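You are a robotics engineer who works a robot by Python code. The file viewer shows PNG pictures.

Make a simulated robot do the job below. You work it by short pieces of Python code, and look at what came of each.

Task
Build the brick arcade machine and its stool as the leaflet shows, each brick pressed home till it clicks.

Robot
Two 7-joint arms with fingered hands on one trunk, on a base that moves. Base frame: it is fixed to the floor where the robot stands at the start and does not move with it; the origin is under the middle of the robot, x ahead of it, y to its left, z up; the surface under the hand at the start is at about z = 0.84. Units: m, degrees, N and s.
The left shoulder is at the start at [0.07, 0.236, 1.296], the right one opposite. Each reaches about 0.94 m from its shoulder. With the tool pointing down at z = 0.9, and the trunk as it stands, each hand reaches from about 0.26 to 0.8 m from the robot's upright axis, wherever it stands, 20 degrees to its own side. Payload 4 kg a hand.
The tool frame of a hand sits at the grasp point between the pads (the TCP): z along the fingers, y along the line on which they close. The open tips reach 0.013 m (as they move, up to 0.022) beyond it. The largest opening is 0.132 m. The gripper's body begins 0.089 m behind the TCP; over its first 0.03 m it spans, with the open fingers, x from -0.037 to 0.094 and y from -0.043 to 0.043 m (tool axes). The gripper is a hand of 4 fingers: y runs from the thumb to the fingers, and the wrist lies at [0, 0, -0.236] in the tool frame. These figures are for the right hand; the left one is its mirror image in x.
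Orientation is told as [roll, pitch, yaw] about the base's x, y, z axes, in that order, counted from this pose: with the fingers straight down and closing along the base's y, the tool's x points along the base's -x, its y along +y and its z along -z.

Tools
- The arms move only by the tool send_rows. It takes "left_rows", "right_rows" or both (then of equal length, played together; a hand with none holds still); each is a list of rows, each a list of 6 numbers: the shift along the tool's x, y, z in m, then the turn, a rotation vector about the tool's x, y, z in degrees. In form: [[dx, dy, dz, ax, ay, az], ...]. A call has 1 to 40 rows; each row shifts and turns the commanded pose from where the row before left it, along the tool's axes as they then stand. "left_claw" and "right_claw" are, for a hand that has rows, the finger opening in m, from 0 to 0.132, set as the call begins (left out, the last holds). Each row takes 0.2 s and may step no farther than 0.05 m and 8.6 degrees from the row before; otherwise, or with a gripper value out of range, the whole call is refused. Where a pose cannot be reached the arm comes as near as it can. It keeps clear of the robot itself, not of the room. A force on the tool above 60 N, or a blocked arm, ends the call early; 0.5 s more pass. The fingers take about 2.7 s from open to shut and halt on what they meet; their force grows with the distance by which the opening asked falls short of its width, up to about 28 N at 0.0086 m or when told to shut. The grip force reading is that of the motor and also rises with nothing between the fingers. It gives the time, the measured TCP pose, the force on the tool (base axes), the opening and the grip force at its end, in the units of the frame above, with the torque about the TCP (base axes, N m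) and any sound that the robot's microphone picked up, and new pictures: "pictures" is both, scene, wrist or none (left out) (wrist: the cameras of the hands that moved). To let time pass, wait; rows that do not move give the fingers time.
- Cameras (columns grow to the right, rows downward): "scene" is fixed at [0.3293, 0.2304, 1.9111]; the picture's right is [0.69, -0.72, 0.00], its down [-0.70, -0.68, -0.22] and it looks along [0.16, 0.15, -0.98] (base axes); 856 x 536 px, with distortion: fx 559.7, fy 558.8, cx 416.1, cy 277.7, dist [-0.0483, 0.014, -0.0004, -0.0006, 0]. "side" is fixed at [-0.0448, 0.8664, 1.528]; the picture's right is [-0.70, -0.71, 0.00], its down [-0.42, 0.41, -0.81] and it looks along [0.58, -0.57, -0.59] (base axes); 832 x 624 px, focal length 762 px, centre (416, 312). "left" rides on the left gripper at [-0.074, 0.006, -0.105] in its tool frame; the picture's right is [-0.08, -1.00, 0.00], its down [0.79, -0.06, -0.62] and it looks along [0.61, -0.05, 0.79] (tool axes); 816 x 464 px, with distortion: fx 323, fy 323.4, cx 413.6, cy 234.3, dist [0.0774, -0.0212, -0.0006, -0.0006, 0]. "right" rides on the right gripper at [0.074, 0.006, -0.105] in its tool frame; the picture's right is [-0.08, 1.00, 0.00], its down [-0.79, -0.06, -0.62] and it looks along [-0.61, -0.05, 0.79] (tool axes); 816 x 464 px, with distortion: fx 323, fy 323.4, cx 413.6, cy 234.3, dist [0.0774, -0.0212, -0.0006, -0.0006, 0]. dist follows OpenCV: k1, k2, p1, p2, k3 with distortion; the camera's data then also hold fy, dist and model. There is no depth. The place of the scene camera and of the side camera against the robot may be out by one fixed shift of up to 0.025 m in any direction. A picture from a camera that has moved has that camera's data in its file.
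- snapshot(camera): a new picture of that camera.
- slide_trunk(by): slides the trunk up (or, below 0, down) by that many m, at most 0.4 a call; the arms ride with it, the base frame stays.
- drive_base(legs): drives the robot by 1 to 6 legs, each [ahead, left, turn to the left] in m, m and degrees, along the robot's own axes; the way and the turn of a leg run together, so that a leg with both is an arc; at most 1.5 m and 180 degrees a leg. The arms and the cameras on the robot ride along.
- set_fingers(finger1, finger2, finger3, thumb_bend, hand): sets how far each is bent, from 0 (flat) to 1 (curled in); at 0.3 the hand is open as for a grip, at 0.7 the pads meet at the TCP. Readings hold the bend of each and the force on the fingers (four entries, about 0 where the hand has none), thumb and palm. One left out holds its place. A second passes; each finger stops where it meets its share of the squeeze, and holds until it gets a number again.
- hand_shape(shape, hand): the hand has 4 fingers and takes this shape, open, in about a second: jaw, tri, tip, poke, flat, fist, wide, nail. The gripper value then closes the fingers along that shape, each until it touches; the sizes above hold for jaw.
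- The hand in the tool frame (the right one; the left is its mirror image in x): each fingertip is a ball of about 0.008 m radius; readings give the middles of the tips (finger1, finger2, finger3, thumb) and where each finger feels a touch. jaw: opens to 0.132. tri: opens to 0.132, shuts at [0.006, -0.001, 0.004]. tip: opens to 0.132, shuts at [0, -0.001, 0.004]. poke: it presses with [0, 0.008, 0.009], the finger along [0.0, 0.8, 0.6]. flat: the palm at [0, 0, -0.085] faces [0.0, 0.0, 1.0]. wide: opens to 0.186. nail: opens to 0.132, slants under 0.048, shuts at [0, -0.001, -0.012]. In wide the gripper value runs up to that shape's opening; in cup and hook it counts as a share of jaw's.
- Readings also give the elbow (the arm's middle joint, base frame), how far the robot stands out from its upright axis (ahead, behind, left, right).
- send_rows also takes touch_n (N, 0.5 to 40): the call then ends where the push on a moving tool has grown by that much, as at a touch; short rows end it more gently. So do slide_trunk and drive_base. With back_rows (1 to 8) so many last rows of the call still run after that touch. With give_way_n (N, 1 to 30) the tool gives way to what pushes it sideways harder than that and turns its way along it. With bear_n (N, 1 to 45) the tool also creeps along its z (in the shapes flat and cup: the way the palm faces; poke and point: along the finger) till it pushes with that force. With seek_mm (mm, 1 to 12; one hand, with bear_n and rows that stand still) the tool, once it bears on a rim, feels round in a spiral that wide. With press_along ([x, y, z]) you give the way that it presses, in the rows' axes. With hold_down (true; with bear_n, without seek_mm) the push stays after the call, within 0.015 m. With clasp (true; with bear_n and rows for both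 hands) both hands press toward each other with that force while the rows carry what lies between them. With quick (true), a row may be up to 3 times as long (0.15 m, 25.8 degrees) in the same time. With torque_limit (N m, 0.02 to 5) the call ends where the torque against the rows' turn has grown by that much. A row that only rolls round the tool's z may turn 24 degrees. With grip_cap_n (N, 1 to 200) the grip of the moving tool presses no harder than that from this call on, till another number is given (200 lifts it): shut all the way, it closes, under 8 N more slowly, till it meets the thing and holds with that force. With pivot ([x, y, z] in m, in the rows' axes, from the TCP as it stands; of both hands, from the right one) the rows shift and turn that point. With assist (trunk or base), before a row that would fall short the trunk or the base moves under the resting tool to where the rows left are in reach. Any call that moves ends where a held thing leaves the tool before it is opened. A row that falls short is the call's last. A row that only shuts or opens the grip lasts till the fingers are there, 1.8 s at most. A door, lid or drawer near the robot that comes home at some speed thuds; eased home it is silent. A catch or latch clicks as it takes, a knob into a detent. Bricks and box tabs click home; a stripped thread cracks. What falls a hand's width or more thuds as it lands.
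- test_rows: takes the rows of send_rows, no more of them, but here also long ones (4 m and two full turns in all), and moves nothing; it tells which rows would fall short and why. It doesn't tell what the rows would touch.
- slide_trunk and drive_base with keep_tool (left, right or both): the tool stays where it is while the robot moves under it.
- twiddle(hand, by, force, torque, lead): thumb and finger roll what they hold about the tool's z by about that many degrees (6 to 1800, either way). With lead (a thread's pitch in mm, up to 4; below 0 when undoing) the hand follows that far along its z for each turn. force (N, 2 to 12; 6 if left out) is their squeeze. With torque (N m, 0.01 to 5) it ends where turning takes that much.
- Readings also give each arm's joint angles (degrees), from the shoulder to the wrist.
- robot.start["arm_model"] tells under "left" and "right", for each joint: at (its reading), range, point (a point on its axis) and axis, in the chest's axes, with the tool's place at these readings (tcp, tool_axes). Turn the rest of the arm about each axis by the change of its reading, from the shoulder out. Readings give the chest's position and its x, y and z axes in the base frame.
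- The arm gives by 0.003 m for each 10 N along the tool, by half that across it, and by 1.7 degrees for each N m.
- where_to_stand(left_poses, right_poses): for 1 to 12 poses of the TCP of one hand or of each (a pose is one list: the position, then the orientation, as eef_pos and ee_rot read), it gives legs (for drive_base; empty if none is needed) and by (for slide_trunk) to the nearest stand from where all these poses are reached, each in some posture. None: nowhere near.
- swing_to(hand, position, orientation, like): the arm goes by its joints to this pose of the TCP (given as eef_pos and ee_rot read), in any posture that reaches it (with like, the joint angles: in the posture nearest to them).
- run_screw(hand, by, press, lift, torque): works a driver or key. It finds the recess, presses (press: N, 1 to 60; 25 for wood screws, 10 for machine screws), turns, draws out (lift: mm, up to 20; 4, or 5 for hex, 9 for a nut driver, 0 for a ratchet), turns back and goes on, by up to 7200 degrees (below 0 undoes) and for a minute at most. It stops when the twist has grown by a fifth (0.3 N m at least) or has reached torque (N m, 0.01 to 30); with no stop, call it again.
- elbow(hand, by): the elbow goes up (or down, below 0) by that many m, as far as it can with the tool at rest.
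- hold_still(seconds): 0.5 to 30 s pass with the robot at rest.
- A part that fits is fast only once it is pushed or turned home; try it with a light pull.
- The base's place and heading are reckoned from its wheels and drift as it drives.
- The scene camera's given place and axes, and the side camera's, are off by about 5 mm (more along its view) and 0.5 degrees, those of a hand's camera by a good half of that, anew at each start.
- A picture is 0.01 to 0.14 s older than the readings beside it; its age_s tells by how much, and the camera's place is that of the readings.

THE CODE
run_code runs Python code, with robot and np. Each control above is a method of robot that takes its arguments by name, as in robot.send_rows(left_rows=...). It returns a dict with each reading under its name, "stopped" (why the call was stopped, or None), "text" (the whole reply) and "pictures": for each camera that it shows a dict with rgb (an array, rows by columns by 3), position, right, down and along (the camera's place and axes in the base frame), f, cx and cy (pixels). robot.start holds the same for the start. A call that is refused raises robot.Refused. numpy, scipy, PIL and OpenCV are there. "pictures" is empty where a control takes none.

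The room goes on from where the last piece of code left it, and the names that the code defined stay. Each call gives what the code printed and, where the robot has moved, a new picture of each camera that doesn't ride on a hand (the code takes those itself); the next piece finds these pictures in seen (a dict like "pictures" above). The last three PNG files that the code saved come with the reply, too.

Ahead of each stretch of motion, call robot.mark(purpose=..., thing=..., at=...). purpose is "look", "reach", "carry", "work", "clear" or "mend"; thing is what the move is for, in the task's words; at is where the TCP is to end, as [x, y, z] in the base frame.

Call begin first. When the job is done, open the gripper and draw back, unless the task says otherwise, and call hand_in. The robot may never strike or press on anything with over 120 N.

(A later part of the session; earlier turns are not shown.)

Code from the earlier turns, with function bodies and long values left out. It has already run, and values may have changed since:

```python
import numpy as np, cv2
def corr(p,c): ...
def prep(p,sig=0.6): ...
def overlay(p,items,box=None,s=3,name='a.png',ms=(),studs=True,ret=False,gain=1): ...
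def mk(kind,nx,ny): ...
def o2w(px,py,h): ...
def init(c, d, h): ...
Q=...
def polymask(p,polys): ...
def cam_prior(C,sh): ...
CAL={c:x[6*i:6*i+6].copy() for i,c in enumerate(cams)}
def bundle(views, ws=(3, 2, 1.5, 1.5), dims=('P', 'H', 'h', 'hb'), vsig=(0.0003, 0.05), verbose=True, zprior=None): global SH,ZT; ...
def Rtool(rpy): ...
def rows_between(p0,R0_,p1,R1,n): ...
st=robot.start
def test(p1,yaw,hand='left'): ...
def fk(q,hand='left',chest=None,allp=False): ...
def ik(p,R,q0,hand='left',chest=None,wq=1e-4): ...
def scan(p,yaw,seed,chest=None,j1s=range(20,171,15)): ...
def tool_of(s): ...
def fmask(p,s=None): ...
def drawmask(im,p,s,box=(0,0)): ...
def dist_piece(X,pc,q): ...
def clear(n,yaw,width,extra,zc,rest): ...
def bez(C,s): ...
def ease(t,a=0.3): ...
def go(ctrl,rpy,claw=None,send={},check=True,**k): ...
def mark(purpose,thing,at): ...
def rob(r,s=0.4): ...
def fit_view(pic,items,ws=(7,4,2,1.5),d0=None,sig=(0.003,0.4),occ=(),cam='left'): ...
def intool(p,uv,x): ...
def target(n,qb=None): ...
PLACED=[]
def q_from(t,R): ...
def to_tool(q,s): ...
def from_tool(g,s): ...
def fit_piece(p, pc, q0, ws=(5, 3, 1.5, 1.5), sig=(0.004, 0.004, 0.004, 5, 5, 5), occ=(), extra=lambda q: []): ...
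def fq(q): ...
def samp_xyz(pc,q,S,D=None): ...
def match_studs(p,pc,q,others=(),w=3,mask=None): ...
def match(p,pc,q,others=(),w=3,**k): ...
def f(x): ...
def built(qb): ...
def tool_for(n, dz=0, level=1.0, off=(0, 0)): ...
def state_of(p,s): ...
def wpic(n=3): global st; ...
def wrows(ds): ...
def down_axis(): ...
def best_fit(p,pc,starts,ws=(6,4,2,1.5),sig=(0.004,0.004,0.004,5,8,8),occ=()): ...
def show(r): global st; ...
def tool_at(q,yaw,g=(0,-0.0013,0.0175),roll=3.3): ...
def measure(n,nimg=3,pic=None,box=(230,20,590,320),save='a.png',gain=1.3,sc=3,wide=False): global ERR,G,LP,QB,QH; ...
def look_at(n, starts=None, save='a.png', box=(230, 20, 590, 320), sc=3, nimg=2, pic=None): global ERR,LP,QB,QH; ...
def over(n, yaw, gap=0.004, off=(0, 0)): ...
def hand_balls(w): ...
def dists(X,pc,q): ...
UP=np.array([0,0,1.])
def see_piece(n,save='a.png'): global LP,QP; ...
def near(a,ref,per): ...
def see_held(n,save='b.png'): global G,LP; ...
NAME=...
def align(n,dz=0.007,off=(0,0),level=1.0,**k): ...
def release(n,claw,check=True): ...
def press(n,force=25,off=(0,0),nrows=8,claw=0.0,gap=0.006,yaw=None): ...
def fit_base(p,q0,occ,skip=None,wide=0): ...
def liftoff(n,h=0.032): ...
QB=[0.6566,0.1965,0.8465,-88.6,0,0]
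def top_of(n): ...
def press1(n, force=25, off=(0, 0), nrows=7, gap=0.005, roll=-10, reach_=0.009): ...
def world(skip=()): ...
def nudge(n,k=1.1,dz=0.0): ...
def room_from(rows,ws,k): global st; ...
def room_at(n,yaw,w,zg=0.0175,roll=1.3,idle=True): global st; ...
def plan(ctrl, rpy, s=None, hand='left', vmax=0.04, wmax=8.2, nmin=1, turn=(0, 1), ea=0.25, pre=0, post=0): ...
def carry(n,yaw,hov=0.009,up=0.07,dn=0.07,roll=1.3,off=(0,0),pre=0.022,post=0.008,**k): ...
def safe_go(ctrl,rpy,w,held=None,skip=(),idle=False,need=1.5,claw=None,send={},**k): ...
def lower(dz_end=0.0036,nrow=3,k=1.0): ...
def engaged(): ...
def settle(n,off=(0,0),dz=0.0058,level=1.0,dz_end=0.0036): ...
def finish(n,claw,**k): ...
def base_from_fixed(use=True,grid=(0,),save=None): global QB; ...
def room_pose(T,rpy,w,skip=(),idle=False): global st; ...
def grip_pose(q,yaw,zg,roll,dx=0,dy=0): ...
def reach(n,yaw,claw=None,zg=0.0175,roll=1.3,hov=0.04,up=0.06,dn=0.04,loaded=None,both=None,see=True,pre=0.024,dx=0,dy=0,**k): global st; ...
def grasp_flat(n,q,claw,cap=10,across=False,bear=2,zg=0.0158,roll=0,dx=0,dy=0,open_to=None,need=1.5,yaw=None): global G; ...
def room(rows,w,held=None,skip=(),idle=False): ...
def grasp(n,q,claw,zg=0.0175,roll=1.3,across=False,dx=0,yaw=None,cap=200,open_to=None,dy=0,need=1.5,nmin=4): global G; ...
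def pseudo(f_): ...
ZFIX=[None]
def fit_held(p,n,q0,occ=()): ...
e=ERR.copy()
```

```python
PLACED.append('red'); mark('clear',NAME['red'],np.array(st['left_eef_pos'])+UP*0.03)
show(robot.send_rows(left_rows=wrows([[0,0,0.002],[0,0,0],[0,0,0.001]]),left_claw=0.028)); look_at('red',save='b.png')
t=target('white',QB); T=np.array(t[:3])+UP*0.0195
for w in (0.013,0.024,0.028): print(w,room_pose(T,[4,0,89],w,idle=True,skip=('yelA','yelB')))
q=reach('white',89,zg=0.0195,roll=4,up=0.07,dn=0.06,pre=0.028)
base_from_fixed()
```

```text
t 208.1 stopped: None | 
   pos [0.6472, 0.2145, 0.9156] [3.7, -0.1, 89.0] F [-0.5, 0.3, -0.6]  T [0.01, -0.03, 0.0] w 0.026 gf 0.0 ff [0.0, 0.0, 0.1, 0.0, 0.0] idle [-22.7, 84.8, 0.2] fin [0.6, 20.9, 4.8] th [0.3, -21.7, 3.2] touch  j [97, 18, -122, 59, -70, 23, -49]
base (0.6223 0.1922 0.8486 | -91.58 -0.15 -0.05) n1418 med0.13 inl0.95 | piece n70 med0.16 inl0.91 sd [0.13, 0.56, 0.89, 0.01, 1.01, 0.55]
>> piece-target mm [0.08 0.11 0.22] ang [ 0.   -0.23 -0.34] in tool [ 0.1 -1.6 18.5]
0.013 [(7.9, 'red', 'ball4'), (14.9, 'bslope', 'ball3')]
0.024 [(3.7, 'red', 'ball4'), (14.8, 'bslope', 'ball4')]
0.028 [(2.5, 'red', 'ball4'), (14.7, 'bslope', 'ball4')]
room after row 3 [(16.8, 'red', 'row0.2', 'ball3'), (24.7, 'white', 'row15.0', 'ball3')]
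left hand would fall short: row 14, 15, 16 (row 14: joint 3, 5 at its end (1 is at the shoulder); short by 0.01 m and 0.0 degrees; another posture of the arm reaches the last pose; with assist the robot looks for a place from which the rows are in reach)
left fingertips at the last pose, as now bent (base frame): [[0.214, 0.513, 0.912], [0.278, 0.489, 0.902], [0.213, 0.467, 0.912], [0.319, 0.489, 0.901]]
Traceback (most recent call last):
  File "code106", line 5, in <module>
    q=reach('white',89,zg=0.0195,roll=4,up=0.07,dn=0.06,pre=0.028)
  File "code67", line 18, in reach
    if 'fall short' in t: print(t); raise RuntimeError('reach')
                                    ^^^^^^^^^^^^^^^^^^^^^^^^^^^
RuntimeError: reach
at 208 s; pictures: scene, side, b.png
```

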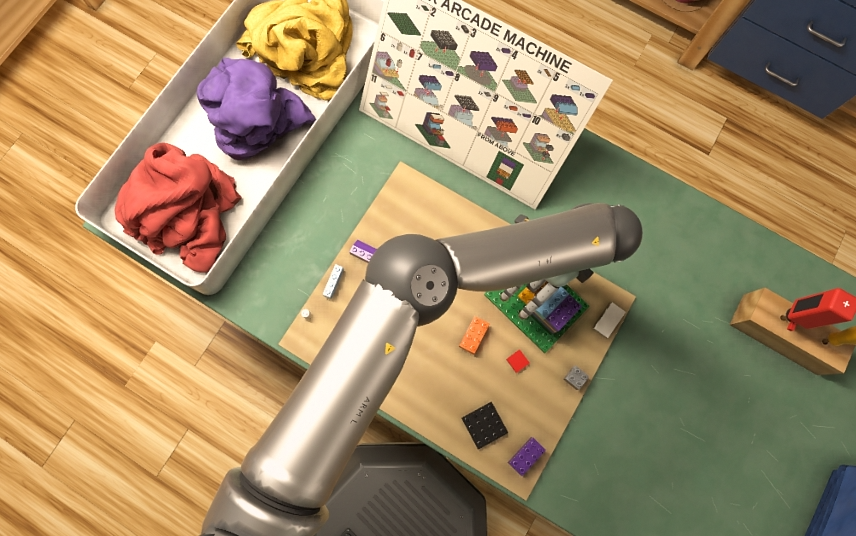

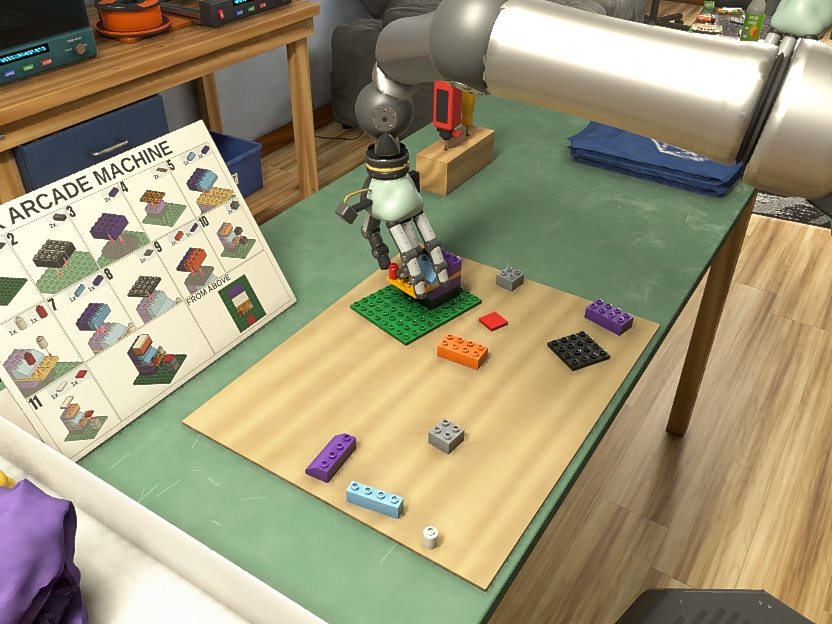

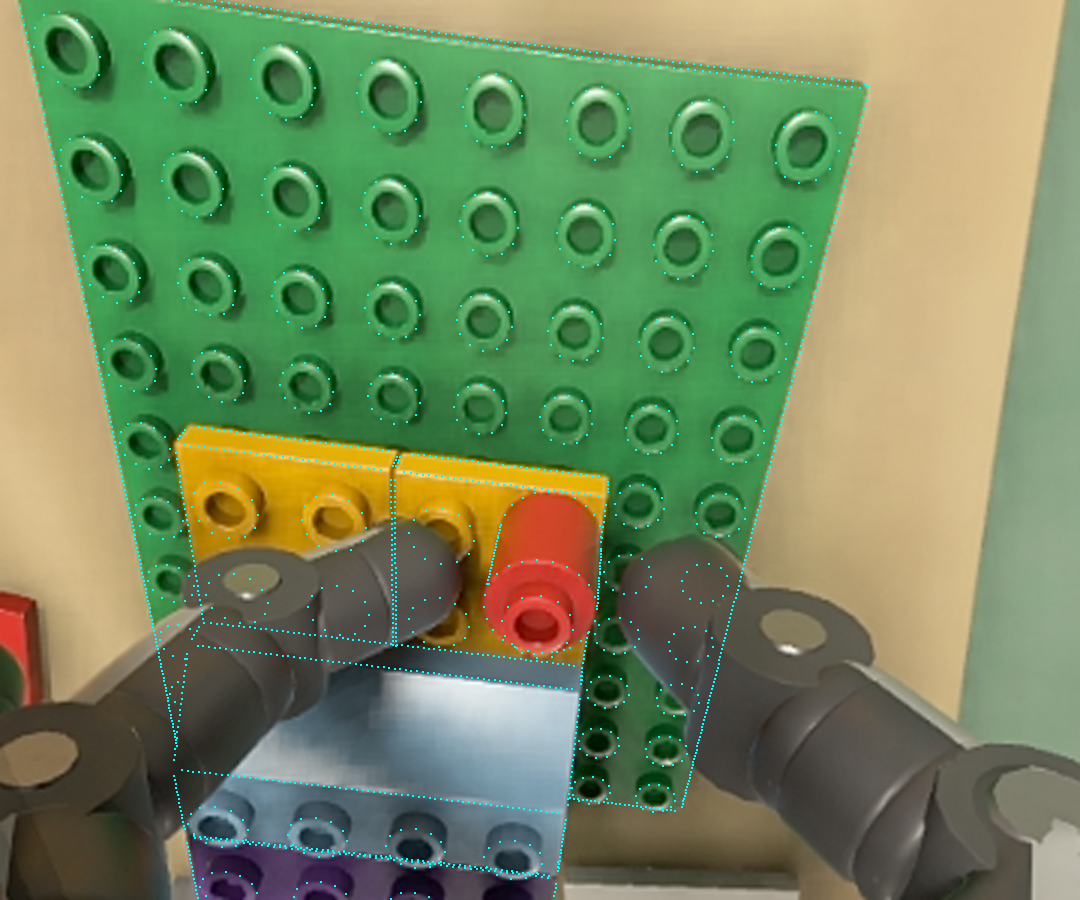

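```python
p0=np.array(st['left_eef_pos'])
for yw in (45,60,75,89,110,130,150,180):
    T,rpy=grip_pose(Q['white'],yw,0.0195,4); p1=T+UP*0.04
    rows=plan([p0+UP*0.07,p1+UP*0.06,p1],rpy,pre=0.028,turn=(0.1,0.97),ea=0.3)
    R=Rtool(rpy); rows=rows+[list(R.T@(-UP*0.02))+[0,0,0]]*2
    print(yw,room_pose(T,rpy,0.028,skip=('white',),idle=True),robot.test_rows(left_rows=rows)['text'].split('\n')[0][:170])
```

```text
45 [(22.0, 'blue', 'ball4'), (76.0, 'greyA', 'ball5')] left hand would fall short: row 14, 15, 16 (row 14: joint 3, 5 at its end (1 is at the shoulder); short by 0.01 m and 1.0 degrees; another posture of the arm reaches the 
60 [(15.3, 'blue', 'ball4'), (81.4, 'greyA', 'ball5')] left hand would fall short: row 14, 15, 16 (row 14: joint 3, 5 at its end (1 is at the shoulder); short by 0.009 m and 1.0 degrees; another posture of the arm reaches the
75 [(10.1, 'blue', 'ball4'), (90.3, 'greyA', 'ball5')] left hand would fall short: row 14, 15, 16 (row 14: joint 3, 5 at its end (1 is at the shoulder); short by 0.009 m and 0.0 degrees; another posture of the arm reaches the
89 [(7.0, 'blue', 'ball4'), (87.8, 'pslope', 'ball5')] left hand would fall short: row 14, 15, 16 (row 14: joint 3, 5 at its end (1 is at the shoulder); short by 0.01 m and 0.0 degrees; another posture of the arm reaches the 
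110 [(9.9, 'blue', 'ball4'), (87.5, 'pslope', 'ball5')] left hand would fall short: row 14, 15, 16 (row 14: joint 3, 5 at its end (1 is at the shoulder); short by 0.013 m and 1.0 degrees; another posture of the arm reaches the
130 [(18.8, 'blue', 'ball4'), (95.3, 'pslope', 'ball5')] left hand would fall short: row 14, 15, 16 (row 14: joint 3, 5 at its end (1 is at the shoulder); short by 0.014 m and 1.0 degrees; another posture of the arm reaches the
150 [(29.4, 'blue', 'ball4'), (87.9, 'greyA', 'ball19')] left hand would fall short: row 14, 15, 16 (row 14: joint 5 at its end (1 is at the shoulder); short by 0.018 m and 3.0 degrees; another posture of the arm reaches the la
180 [(42.6, 'blue', 'ball3'), (46.3, 'greyA', 'ball9')] every row is in reach
at 208 s; pictures: scene, side
```

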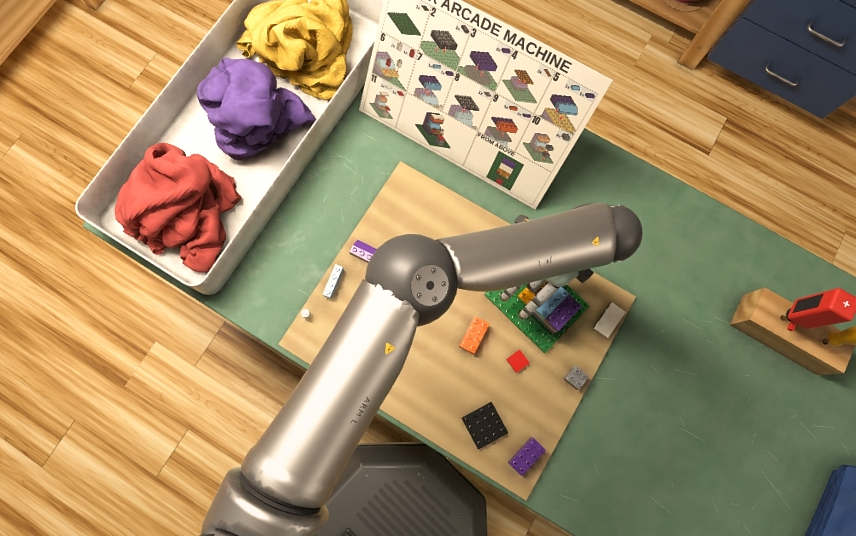

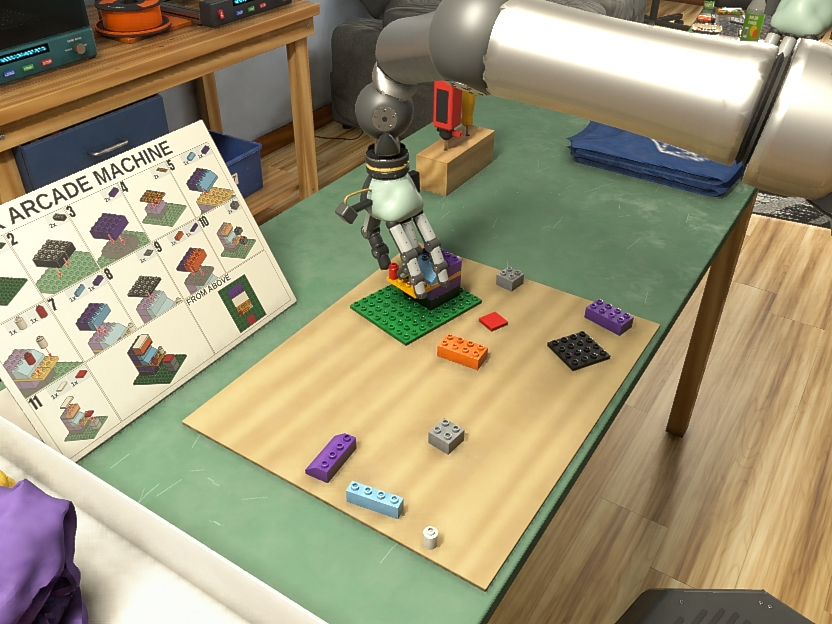

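```python
for yw in (75,89):
  for hov,dn in ((0.03,0.03),(0.027,0.02),(0.024,0.015),(0.03,0.0)):
    T,rpy=grip_pose(Q['white'],yw,0.0195,4); p1=T+UP*hov
    rows=plan([p0+UP*0.06,p1+UP*dn,p1],rpy,pre=0.028,turn=(0.1,0.97),ea=0.3)
    c=room_from(rows,(0.028,),3)
    R=Rtool(rpy); rows=rows+[list(R.T@(-UP*hov/2))+[0,0,0]]*2
    print(yw,hov,dn,[(float(a[0]),a[1]) for a in c],robot.test_rows(left_rows=rows)['text'].split('\n')[0][:150])
print([(j['range']) for j in robot.start['arm_model']['left']['joints']] if 'joints' in robot.start['arm_model']['left'] else robot.start['arm_model']['left'])
```

```text
75 0.03 0.03 [(15.1, 'red'), (16.7, 'white'), (23.5, 'blue')] every row is in reach
75 0.027 0.02 [(14.4, 'white'), (14.9, 'red'), (21.7, 'blue')] every row is in reach
75 0.024 0.015 [(12.3, 'white'), (14.8, 'red'), (18.3, 'blue')] every row is in reach
75 0.03 0.0 [(14.6, 'red'), (16.6, 'white'), (19.4, 'blue')] every row is in reach
89 0.03 0.03 [(15.1, 'red'), (16.7, 'white'), (21.8, 'blue')] every row is in reach
89 0.027 0.02 [(14.4, 'white'), (14.9, 'red'), (20.0, 'blue')] every row is in reach
89 0.024 0.015 [(12.3, 'white'), (14.8, 'red'), (16.8, 'blue')] every row is in reach
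89 0.03 0.0 [(14.6, 'red'), (16.7, 'white'), (17.8, 'blue')] every row is in reach
{'at': [16.21, 133.72, -10.23, 128.2, -68.27, 37.89, -144.72], 'range': [[-66.0, 170.0], [-23.0, 147.0], [-147.0, 147.0], [2.0, 144.0], [-84.0, 84.0], [-115.0, 115.0], [-172.0, 172.0]], 'point': [[0.0669, 0.16, 0.0007], [0.0669, 0.2333, 0.0008], [0.0467, 0.3085, 0.0701], [0.0302, 0.4878, 0.2365], [0.294, 0.4099, 0.1747], [0.322, 0.4494, 0.1129], [0.3222, 0.4495, 0.0579]], 'axis': [[0.0, -1.0, -0.0017], [0.9596, -0.0005, 0.2814], [0.1945, -0.7216, -0.6644], [0.0298, 0.6814, -0.7313], [-0.4534, -0.6428, -0.6174], [-0.8164, 0.5774, -0.0016], [-0.0037, -0.0025, 1.0]], 'slides': [False, False, False, False, False, False, False], 'tcp': [0.3229, 0.45, -0.1234], 'tool_axes': [[-1.0, -0.0001, -0.0037], [-0.0001, 1.0, 0.0025], [0.0037, 0.0025, -1.0]]}
at 208 s; pictures: scene, side
```

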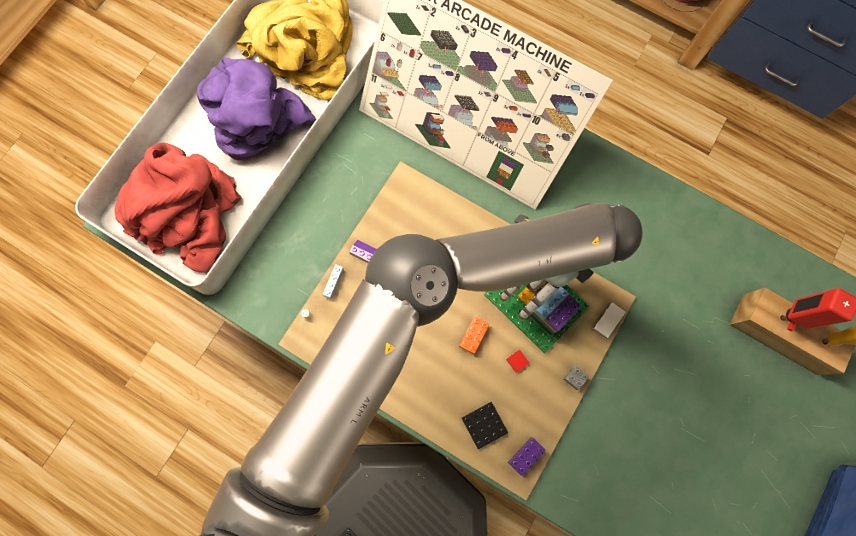

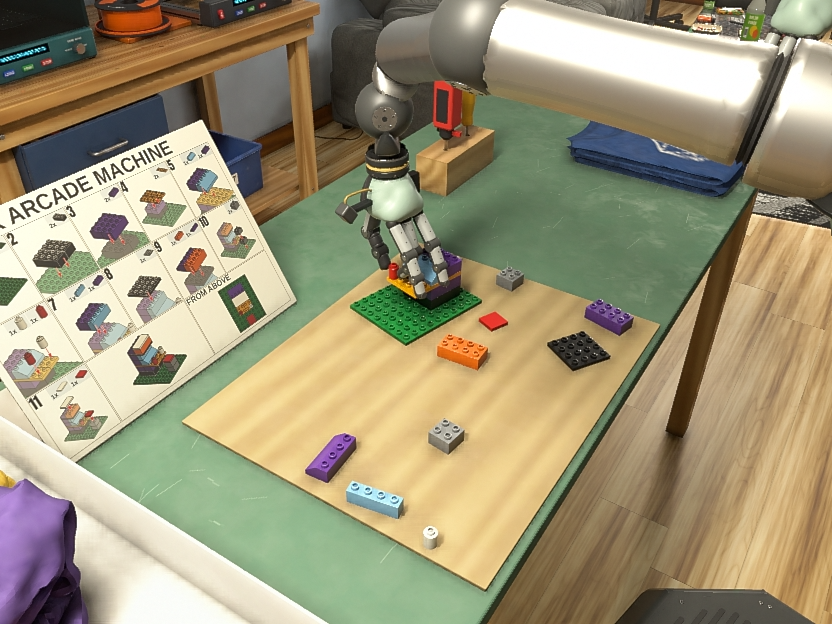

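```python
q=reach('white',78,zg=0.0195,roll=4,hov=0.028,up=0.06,dn=0.025,pre=0.028)
base_from_fixed()
```

```text
room after row 3 [(14.5, 'white', 'row15.0', 'ball3'), (14.7, 'red', 'row0.2', 'ball3')]
t 212.9 stopped: None | 
   pos [0.2976, 0.4882, 0.8921] [4.3, 0.1, 78.0] F [0.4, 0.0, 0.4]  T [0.0, 0.02, -0.01] w 0.0293 gf 0.0 ff [0.1, 0.0, 0.1, 0.0, 0.0] idle [-22.4, 103.5, -11.4] fin [-0.2, 21.9, 5.6] th [0.4, -23.9, 3.4] touch  j [108, 96, -124, 120, -81, -9, -78]
   rows 18 err mm [-0.7 -2.3 -1.7]
piece white (0.2969 0.4903 0.8467 | -90.00 -0.02 -0.01) moved mm [-0.5 -0.4  0.4] yaw 0.00 {'n': 64, 'med': 0.18, 'inl': 0.95, 'sd': array([0.19, 0.66, 1.18, 0.01, 0.15, 0.15])}
   scene (0.6223 0.1916 0.8468 | -91.43) 247 0.94 0.13
   side (0.6211 0.1919 0.8468 | -91.82) 36 0.89 0.07
   work moved mm [-0.1 -0.7] deg 0.2
at 213 s; pictures: scene, side, a.png
```

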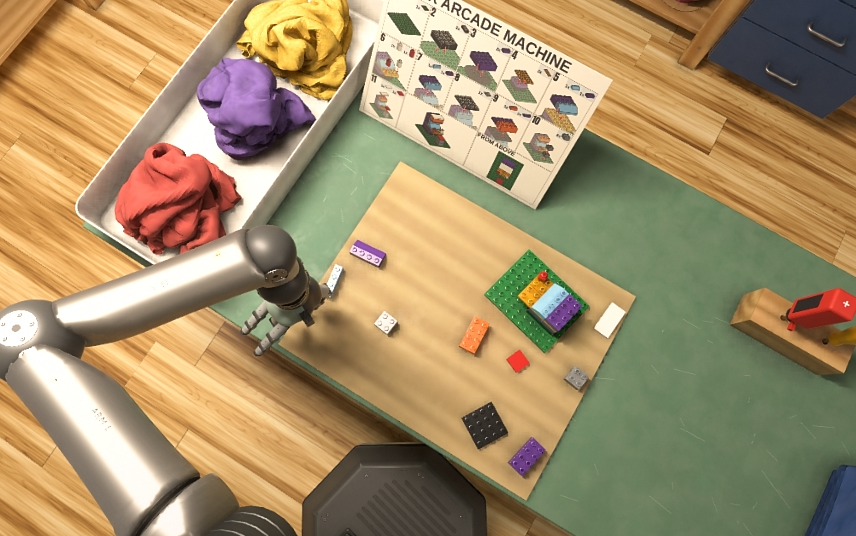

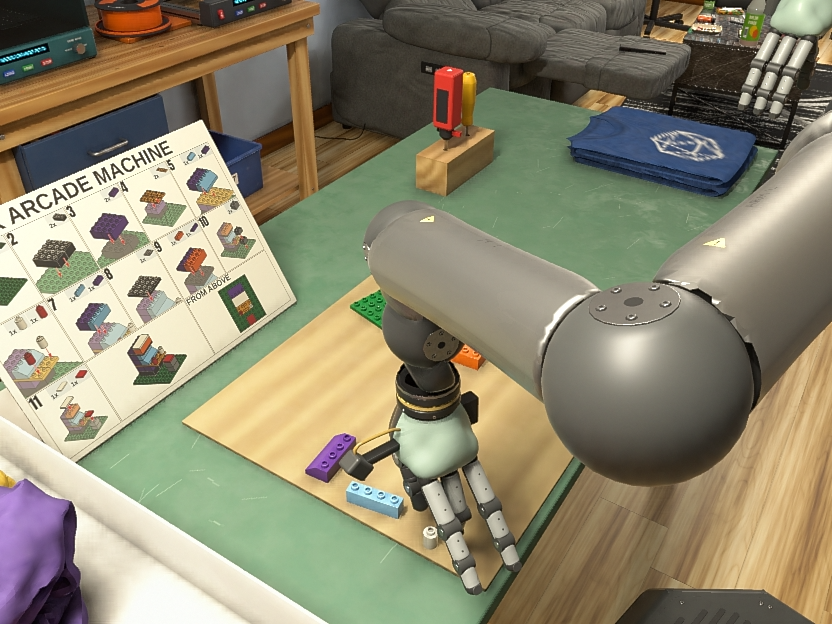

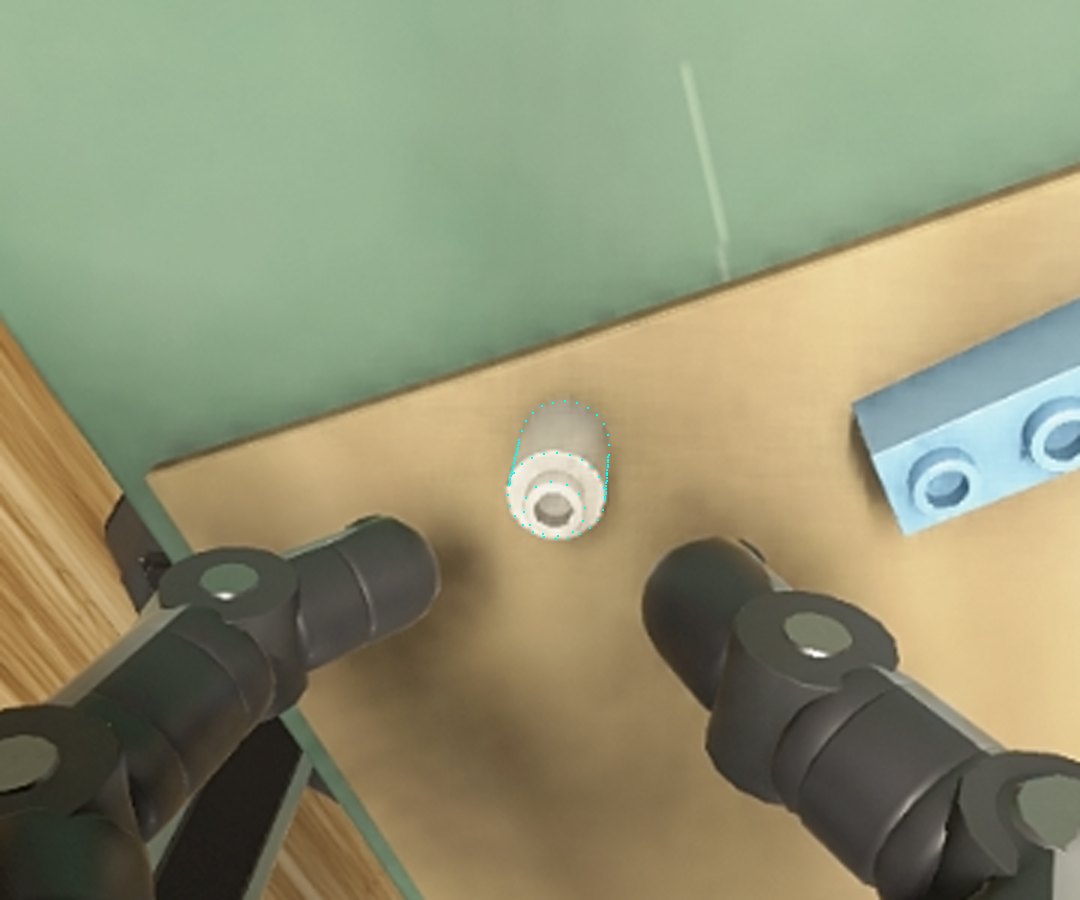

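```python
qw=np.array(q); qb_=see_piece('blue',save=None)
pp=dict(LP); prep(pp); pp=corr(pp,CAL['left']); c=np.array(pp['position']); X=qw[:3]+UP*0.012; zt=0.5*(qb_[2]+qw[2])+0.012
X=c+(X-c)*(zt-c[2])/(X[2]-c[2]); qw[:3]=X-UP*0.012; print(np.round(qw,4))
ZFIX[0]=0.0195
grasp('white',list(qw),0.0,zg=0.0195,roll=4,yaw=78,cap=12,dy=-0.0013)
```

```text
piece blue (0.3768 0.4987 0.8482 | -157.38 -0.09 0.04) moved mm [-0.4  0.2  1.9] yaw -0.31 {'n': 210, 'med': 0.11, 'inl': 0.99, 'sd': array([0.13, 0.11, 0.23, 0.16, 0.14, 0.14])}
[  0.297    0.4907   0.8475 -90.      -0.0177  -0.0058]
room [(10.7, 'blue', 'row4.0', 'ball4'), (92.6, 'pslope', 'row4.0', 'ball5')]
t 214.0 stopped: None | 
   pos [0.2991, 0.4906, 0.866] [4.1, -0.3, 77.9] F [0.8, 0.3, -0.8]  T [0.0, -0.02, 0.01] w 0.0293 gf 0.1 ff [0.0, 0.1, 0.0, 0.1, 0.1] idle [-22.4, 103.5, -11.4] fin [-0.2, 21.9, 5.6] th [0.4, -23.9, 3.4] touch  j [104, 94, -127, 118, -74, -11, -80]
   rows 4 err mm [ 2.5 -0.2 -1.1]
t 215.7 stopped: None | 
   pos [0.299, 0.4905, 0.8664] [4.0, -0.2, 78.0] F [-0.1, 0.3, 0.7] [-0.05, -0.22, 0.5] T [0.03, 0.0, 0.01] w 0.0137 gf 11.8 ff [0.0, 10.0, 0.1, 0.0, 10.0] idle [-23.9, 93.3, -4.8] fin [-0.1, 13.0, 3.5] th [-0.8, -14.8, 3.3] touch [None, [-0.1, 6.7, 4.3], None, [-0.1, -8.0, 2.9]] j [105, 94, -127, 118, -75, -11, -80]
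held (0.2994 0.4895 0.8470 | -90.03 -0.13 0.69) {'n': 39, 'med': 0.15, 'inl': 0.92, 'sd': array([0.28, 0.46, 0.29, 0.01, 1.16, 0.89])} in tool [ 0.4 -1.5 19.5]
at 216 s; pictures: scene, side, b.png
```

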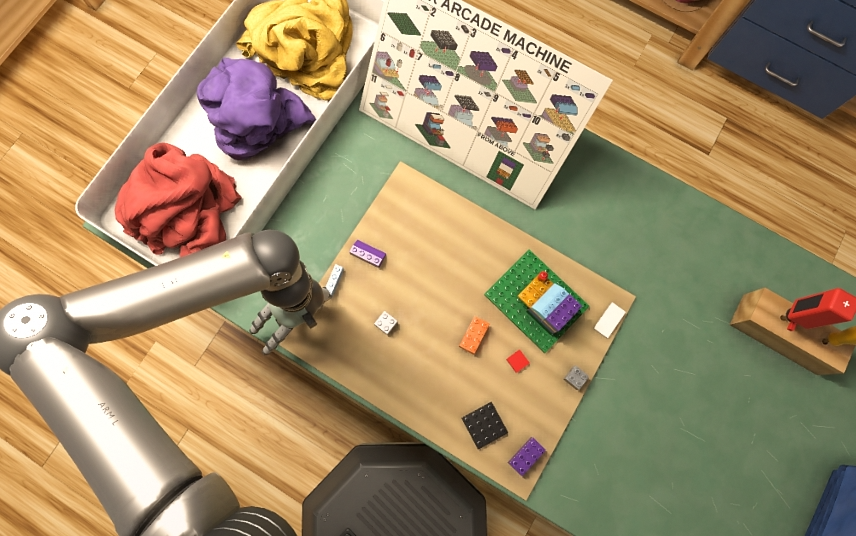

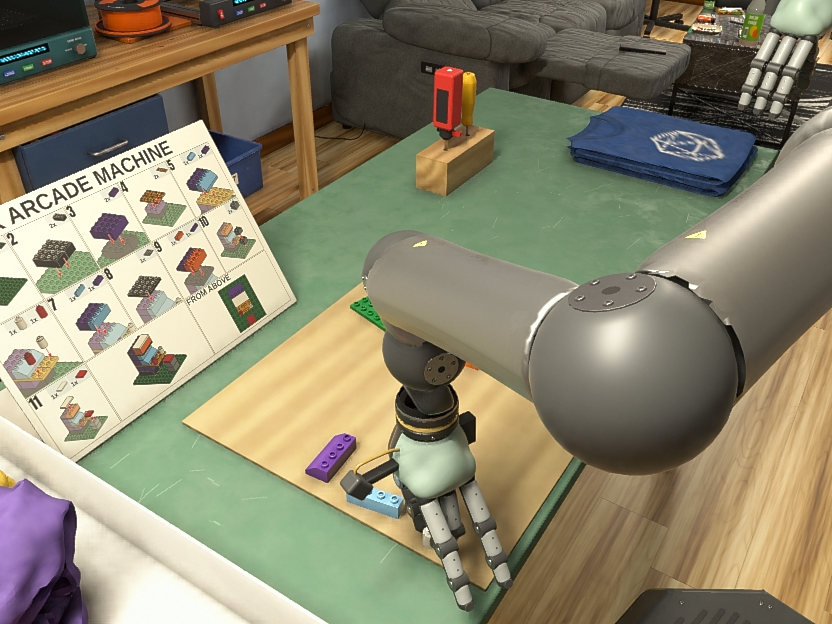

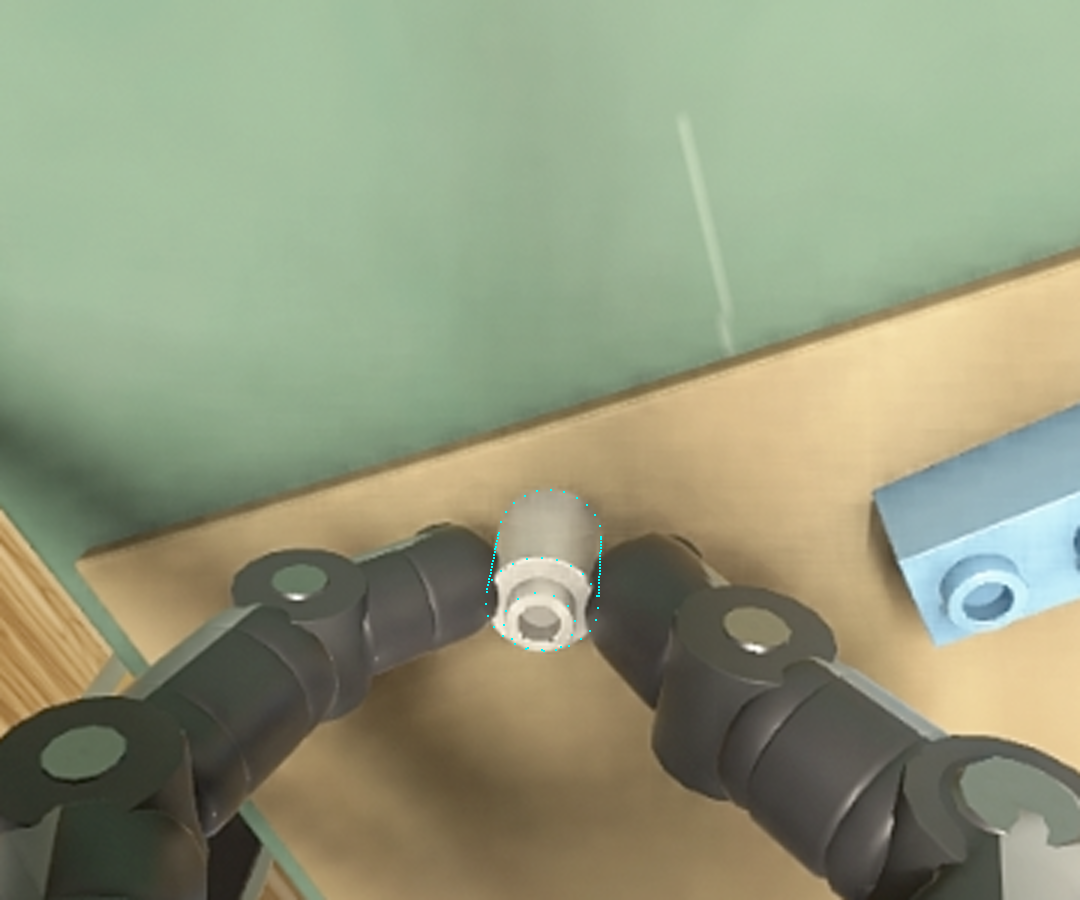

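```python
qb_=see_piece('blue',save=None); ZFIX[0]=st['left_eef_pos'][2]-qb_[2]+0.0003; print(ZFIX); see_held('white',None)
t=target('white',QB); T=np.array(t[:3])+UP*0.0185
for yw in (78,89,102): print(yw,[room_pose(T,[4,0,yw],w,idle=True,skip=('yelA','yelB')) for w in (0.0137,0.026)])
carry('white',78,hov=0.009,up=0.065,dn=0.07,roll=4,pre=0.026)
```

```text
piece blue (0.3786 0.4977 0.8468 | -157.47 -0.10 0.08) moved mm [ 1.4 -0.8  0.5] yaw -0.39 {'n': 219, 'med': 0.13, 'inl': 0.98, 'sd': array([0.12, 0.1 , 0.17, 0.16, 0.13, 0.14])}
[np.float64(0.019986064926005666)]
held (0.2994 0.4892 0.8465 | -90.03 -0.03 0.57) {'n': 40, 'med': 0.16, 'inl': 0.9, 'sd': array([0.27, 0.46, 0.29, 0.01, 1.17, 0.87])} in tool [ 0.6 -1.6 19.9]
78 [[(7.6, 'red', 'ball4'), (10.4, 'bslope', 'ball4')], [(3.2, 'red', 'ball4'), (9.2, 'bslope', 'ball4')]]
89 [[(7.0, 'red', 'ball4'), (14.5, 'bslope', 'ball4')], [(2.3, 'red', 'ball4'), (14.3, 'bslope', 'ball4')]]
102 [[(8.0, 'red', 'ball4'), (13.4, 'bslope', 'ball0')], [(3.8, 'red', 'ball4'), (14.8, 'bslope', 'ball0')]]
room [(4.7, 'yelB', 'row17.0', 'ball22'), (11.1, 'yelA', 'row17.0', 'ball3')]
t 220.1 stopped: None | 
   pos [0.5992, 0.2178, 0.9274] [4.0, -0.3, 77.9] F [0.1, -0.5, 0.1]  T [0.0, 0.02, -0.03] w 0.0134 gf 11.7 ff [0.1, 9.8, 0.1, 0.0, 9.6] idle [-23.6, 78.3, 4.1] fin [0.0, 12.9, 5.1] th [-0.8, -14.8, 3.3] touch [None, [-0.3, 6.3, 3.9], None, [0.0, -7.9, 3.0]] j [100, 26, -120, 77, -71, 17, -52]
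   rows 17 err mm [-0.6  1.  -0. ]
base (0.6224 0.1918 0.8471 | -91.57 -0.07 -0.01) n1353 med0.12 inl0.96 | held n37 med0.06 inl0.95 sd [0.21, 0.33, 0.3, 0.01, 1.05, 0.79]
>> held-target mm [-0.03  1.51  9.43] yaw 1.50 tilt [ 0.83 -0.08] | in tool mm [ 0.2 -1.8 20. ]
at 220 s; pictures: scene, side, a.png
```

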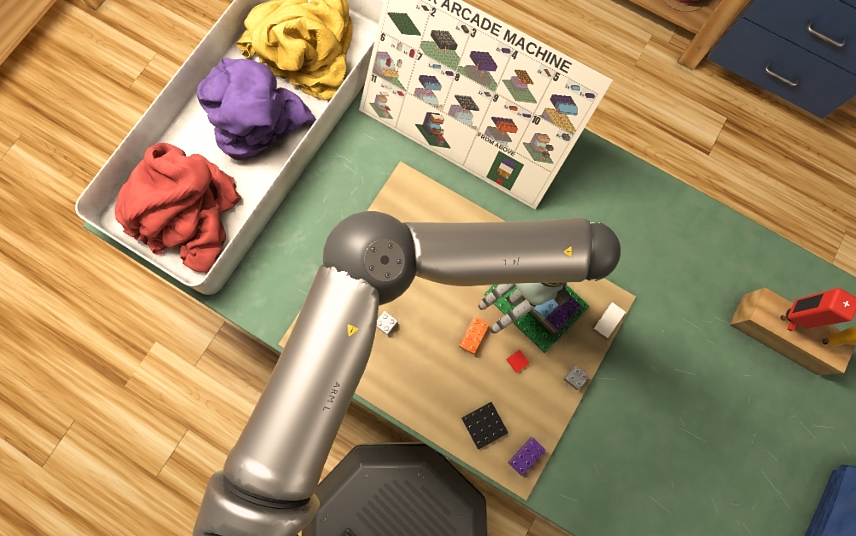

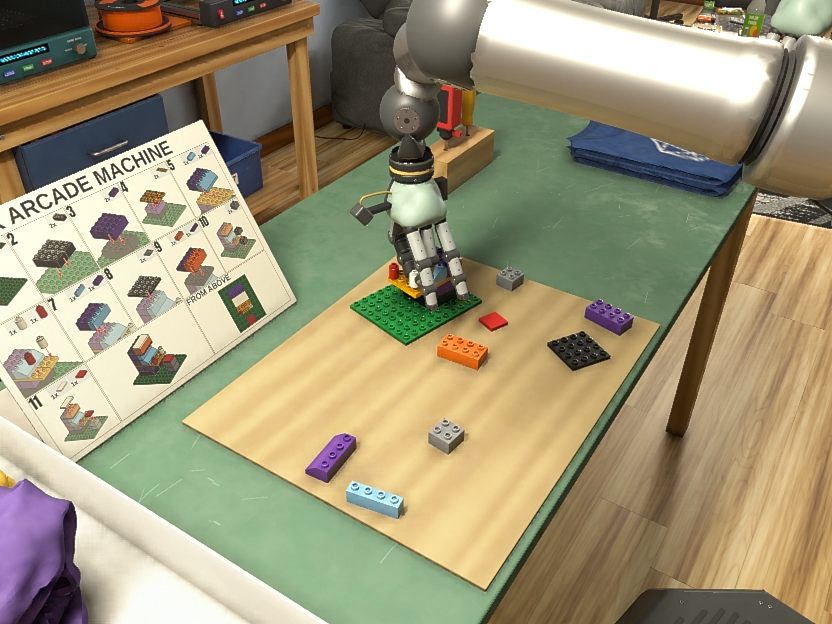

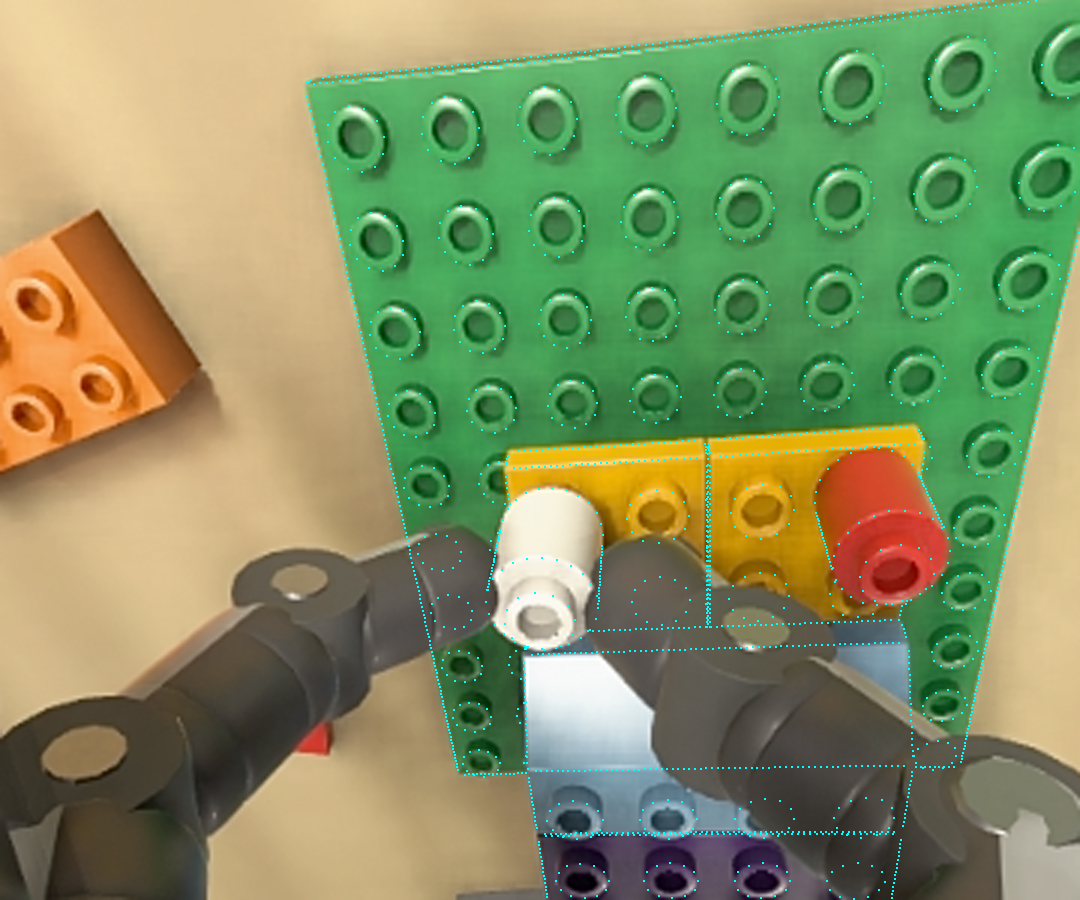

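```python
def seat(n,off=(0,0),z1=0.0056,z2=0.0033,tries=2):
    e=ERR.copy(); e[:2]-=np.array(off); dz=z1-e[2]
    show(robot.send_rows(left_rows=wrows([[-e[0]*0.55,-e[1]*0.55,dz*0.2],[-e[0]*0.4,-e[1]*0.4,dz*0.4],[0,0,dz*0.4]]))); measure(n,save=None)
    lower(z2,nrow=2,k=0.8); measure(n)
    for i in range(tries):
        if engaged() or ERR[2]>0.0054 or st['left_ft_force'][2]>4.5: break
        nudge(n,k=0.9,dz=0 if st['left_ft_force'][2]>1.5 else min(0,z2-ERR[2]))
    print('engaged',engaged()); return engaged()
if seat('white'):
    mark('work',NAME['white'],np.array(st['left_eef_pos'])-UP*0.0035)
    r=show(robot.send_rows(left_rows=[[0]*6]*6,bear_n=7,press_along=down_axis())); measure('white')
```

```text
t 221.0 stopped: None | 
   pos [0.5999, 0.2185, 0.9242] [4.0, -0.3, 78.0] F [0.2, -0.4, -0.3]  T [0.03, -0.01, -0.02] w 0.0134 gf 12.0 ff [0.0, 9.8, 0.0, 0.0, 9.7] idle [-23.6, 78.3, 4.1] fin [0.0, 12.9, 5.1] th [-0.8, -14.8, 3.3] touch [None, [-0.8, 7.4, 3.0], None, [-0.3, -7.9, 2.4]] j [100, 26, -120, 76, -70, 17, -52]
base (0.6222 0.1917 0.8468 | -91.62 -0.04 0.12) n1365 med0.13 inl0.96 | held n37 med0.08 inl0.95 sd [0.22, 0.33, 0.3, 0.01, 1.06, 0.79]
>> held-target mm [0.28 0.79 5.4 ] yaw 1.54 tilt [ 0.93 -0.08] | in tool mm [ 0.2 -1.8 20. ]
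t 222.0 stopped: None | 
   pos [0.6002, 0.2157, 0.9213] [4.0, -0.3, 78.0] F [-0.2, -0.5, -0.6]  T [-0.01, -0.01, 0.02] w 0.0134 gf 12.2 ff [0.0, 9.8, 0.1, 0.1, 9.6] idle [-23.6, 78.3, 4.1] fin [0.0, 12.9, 5.1] th [-0.8, -14.8, 3.3] touch [None, [0.1, 7.1, 3.6], None, [-0.1, -8.5, 3.4]] j [100, 26, -120, 76, -70, 16, -52]
base (0.6240 0.1918 0.8481 | -91.49 0.02 0.02) n1382 med0.13 inl0.95 | held n37 med0.10 inl0.95 sd [0.24, 0.33, 0.3, 0.01, 1.05, 0.83]
>> held-target mm [ 0.28 -0.13  3.02] yaw 1.53 tilt [0.62 0.29] | in tool mm [ 0.3 -1.7 19.9]
engaged True
t 223.4 stopped: None | heard: click
   pos [0.6001, 0.2173, 0.9161] [3.9, -0.3, 78.0] F [0.4, 0.2, 5.0] [0.37, 0.18, 3.58] T [0.0, 0.02, 0.0] w 0.0136 gf 11.7 ff [0.0, 11.5, 0.1, 0.1, 11.3] idle [-23.6, 78.3, 4.1] fin [0.3, 12.4, 4.8] th [-0.2, -15.2, 2.4] touch [None, [-0.1, 7.7, 4.6], None, [0.0, -7.4, 2.7]] j [99, 26, -120, 76, -70, 16, -52]
base (0.6229 0.1925 0.8480 | -91.63 -0.11 0.05) n1359 med0.13 inl0.95 | held n39 med0.20 inl0.90 sd [0.21, 0.36, 0.3, 0.01, 1.15, 0.83]
>> held-target mm [-0.16 -0.53 -1.71] yaw 1.59 tilt [ 1.57 -0.25] | in tool mm [ 0.5 -1.5 19.9]
at 223 s; pictures: scene, side, a.png
```

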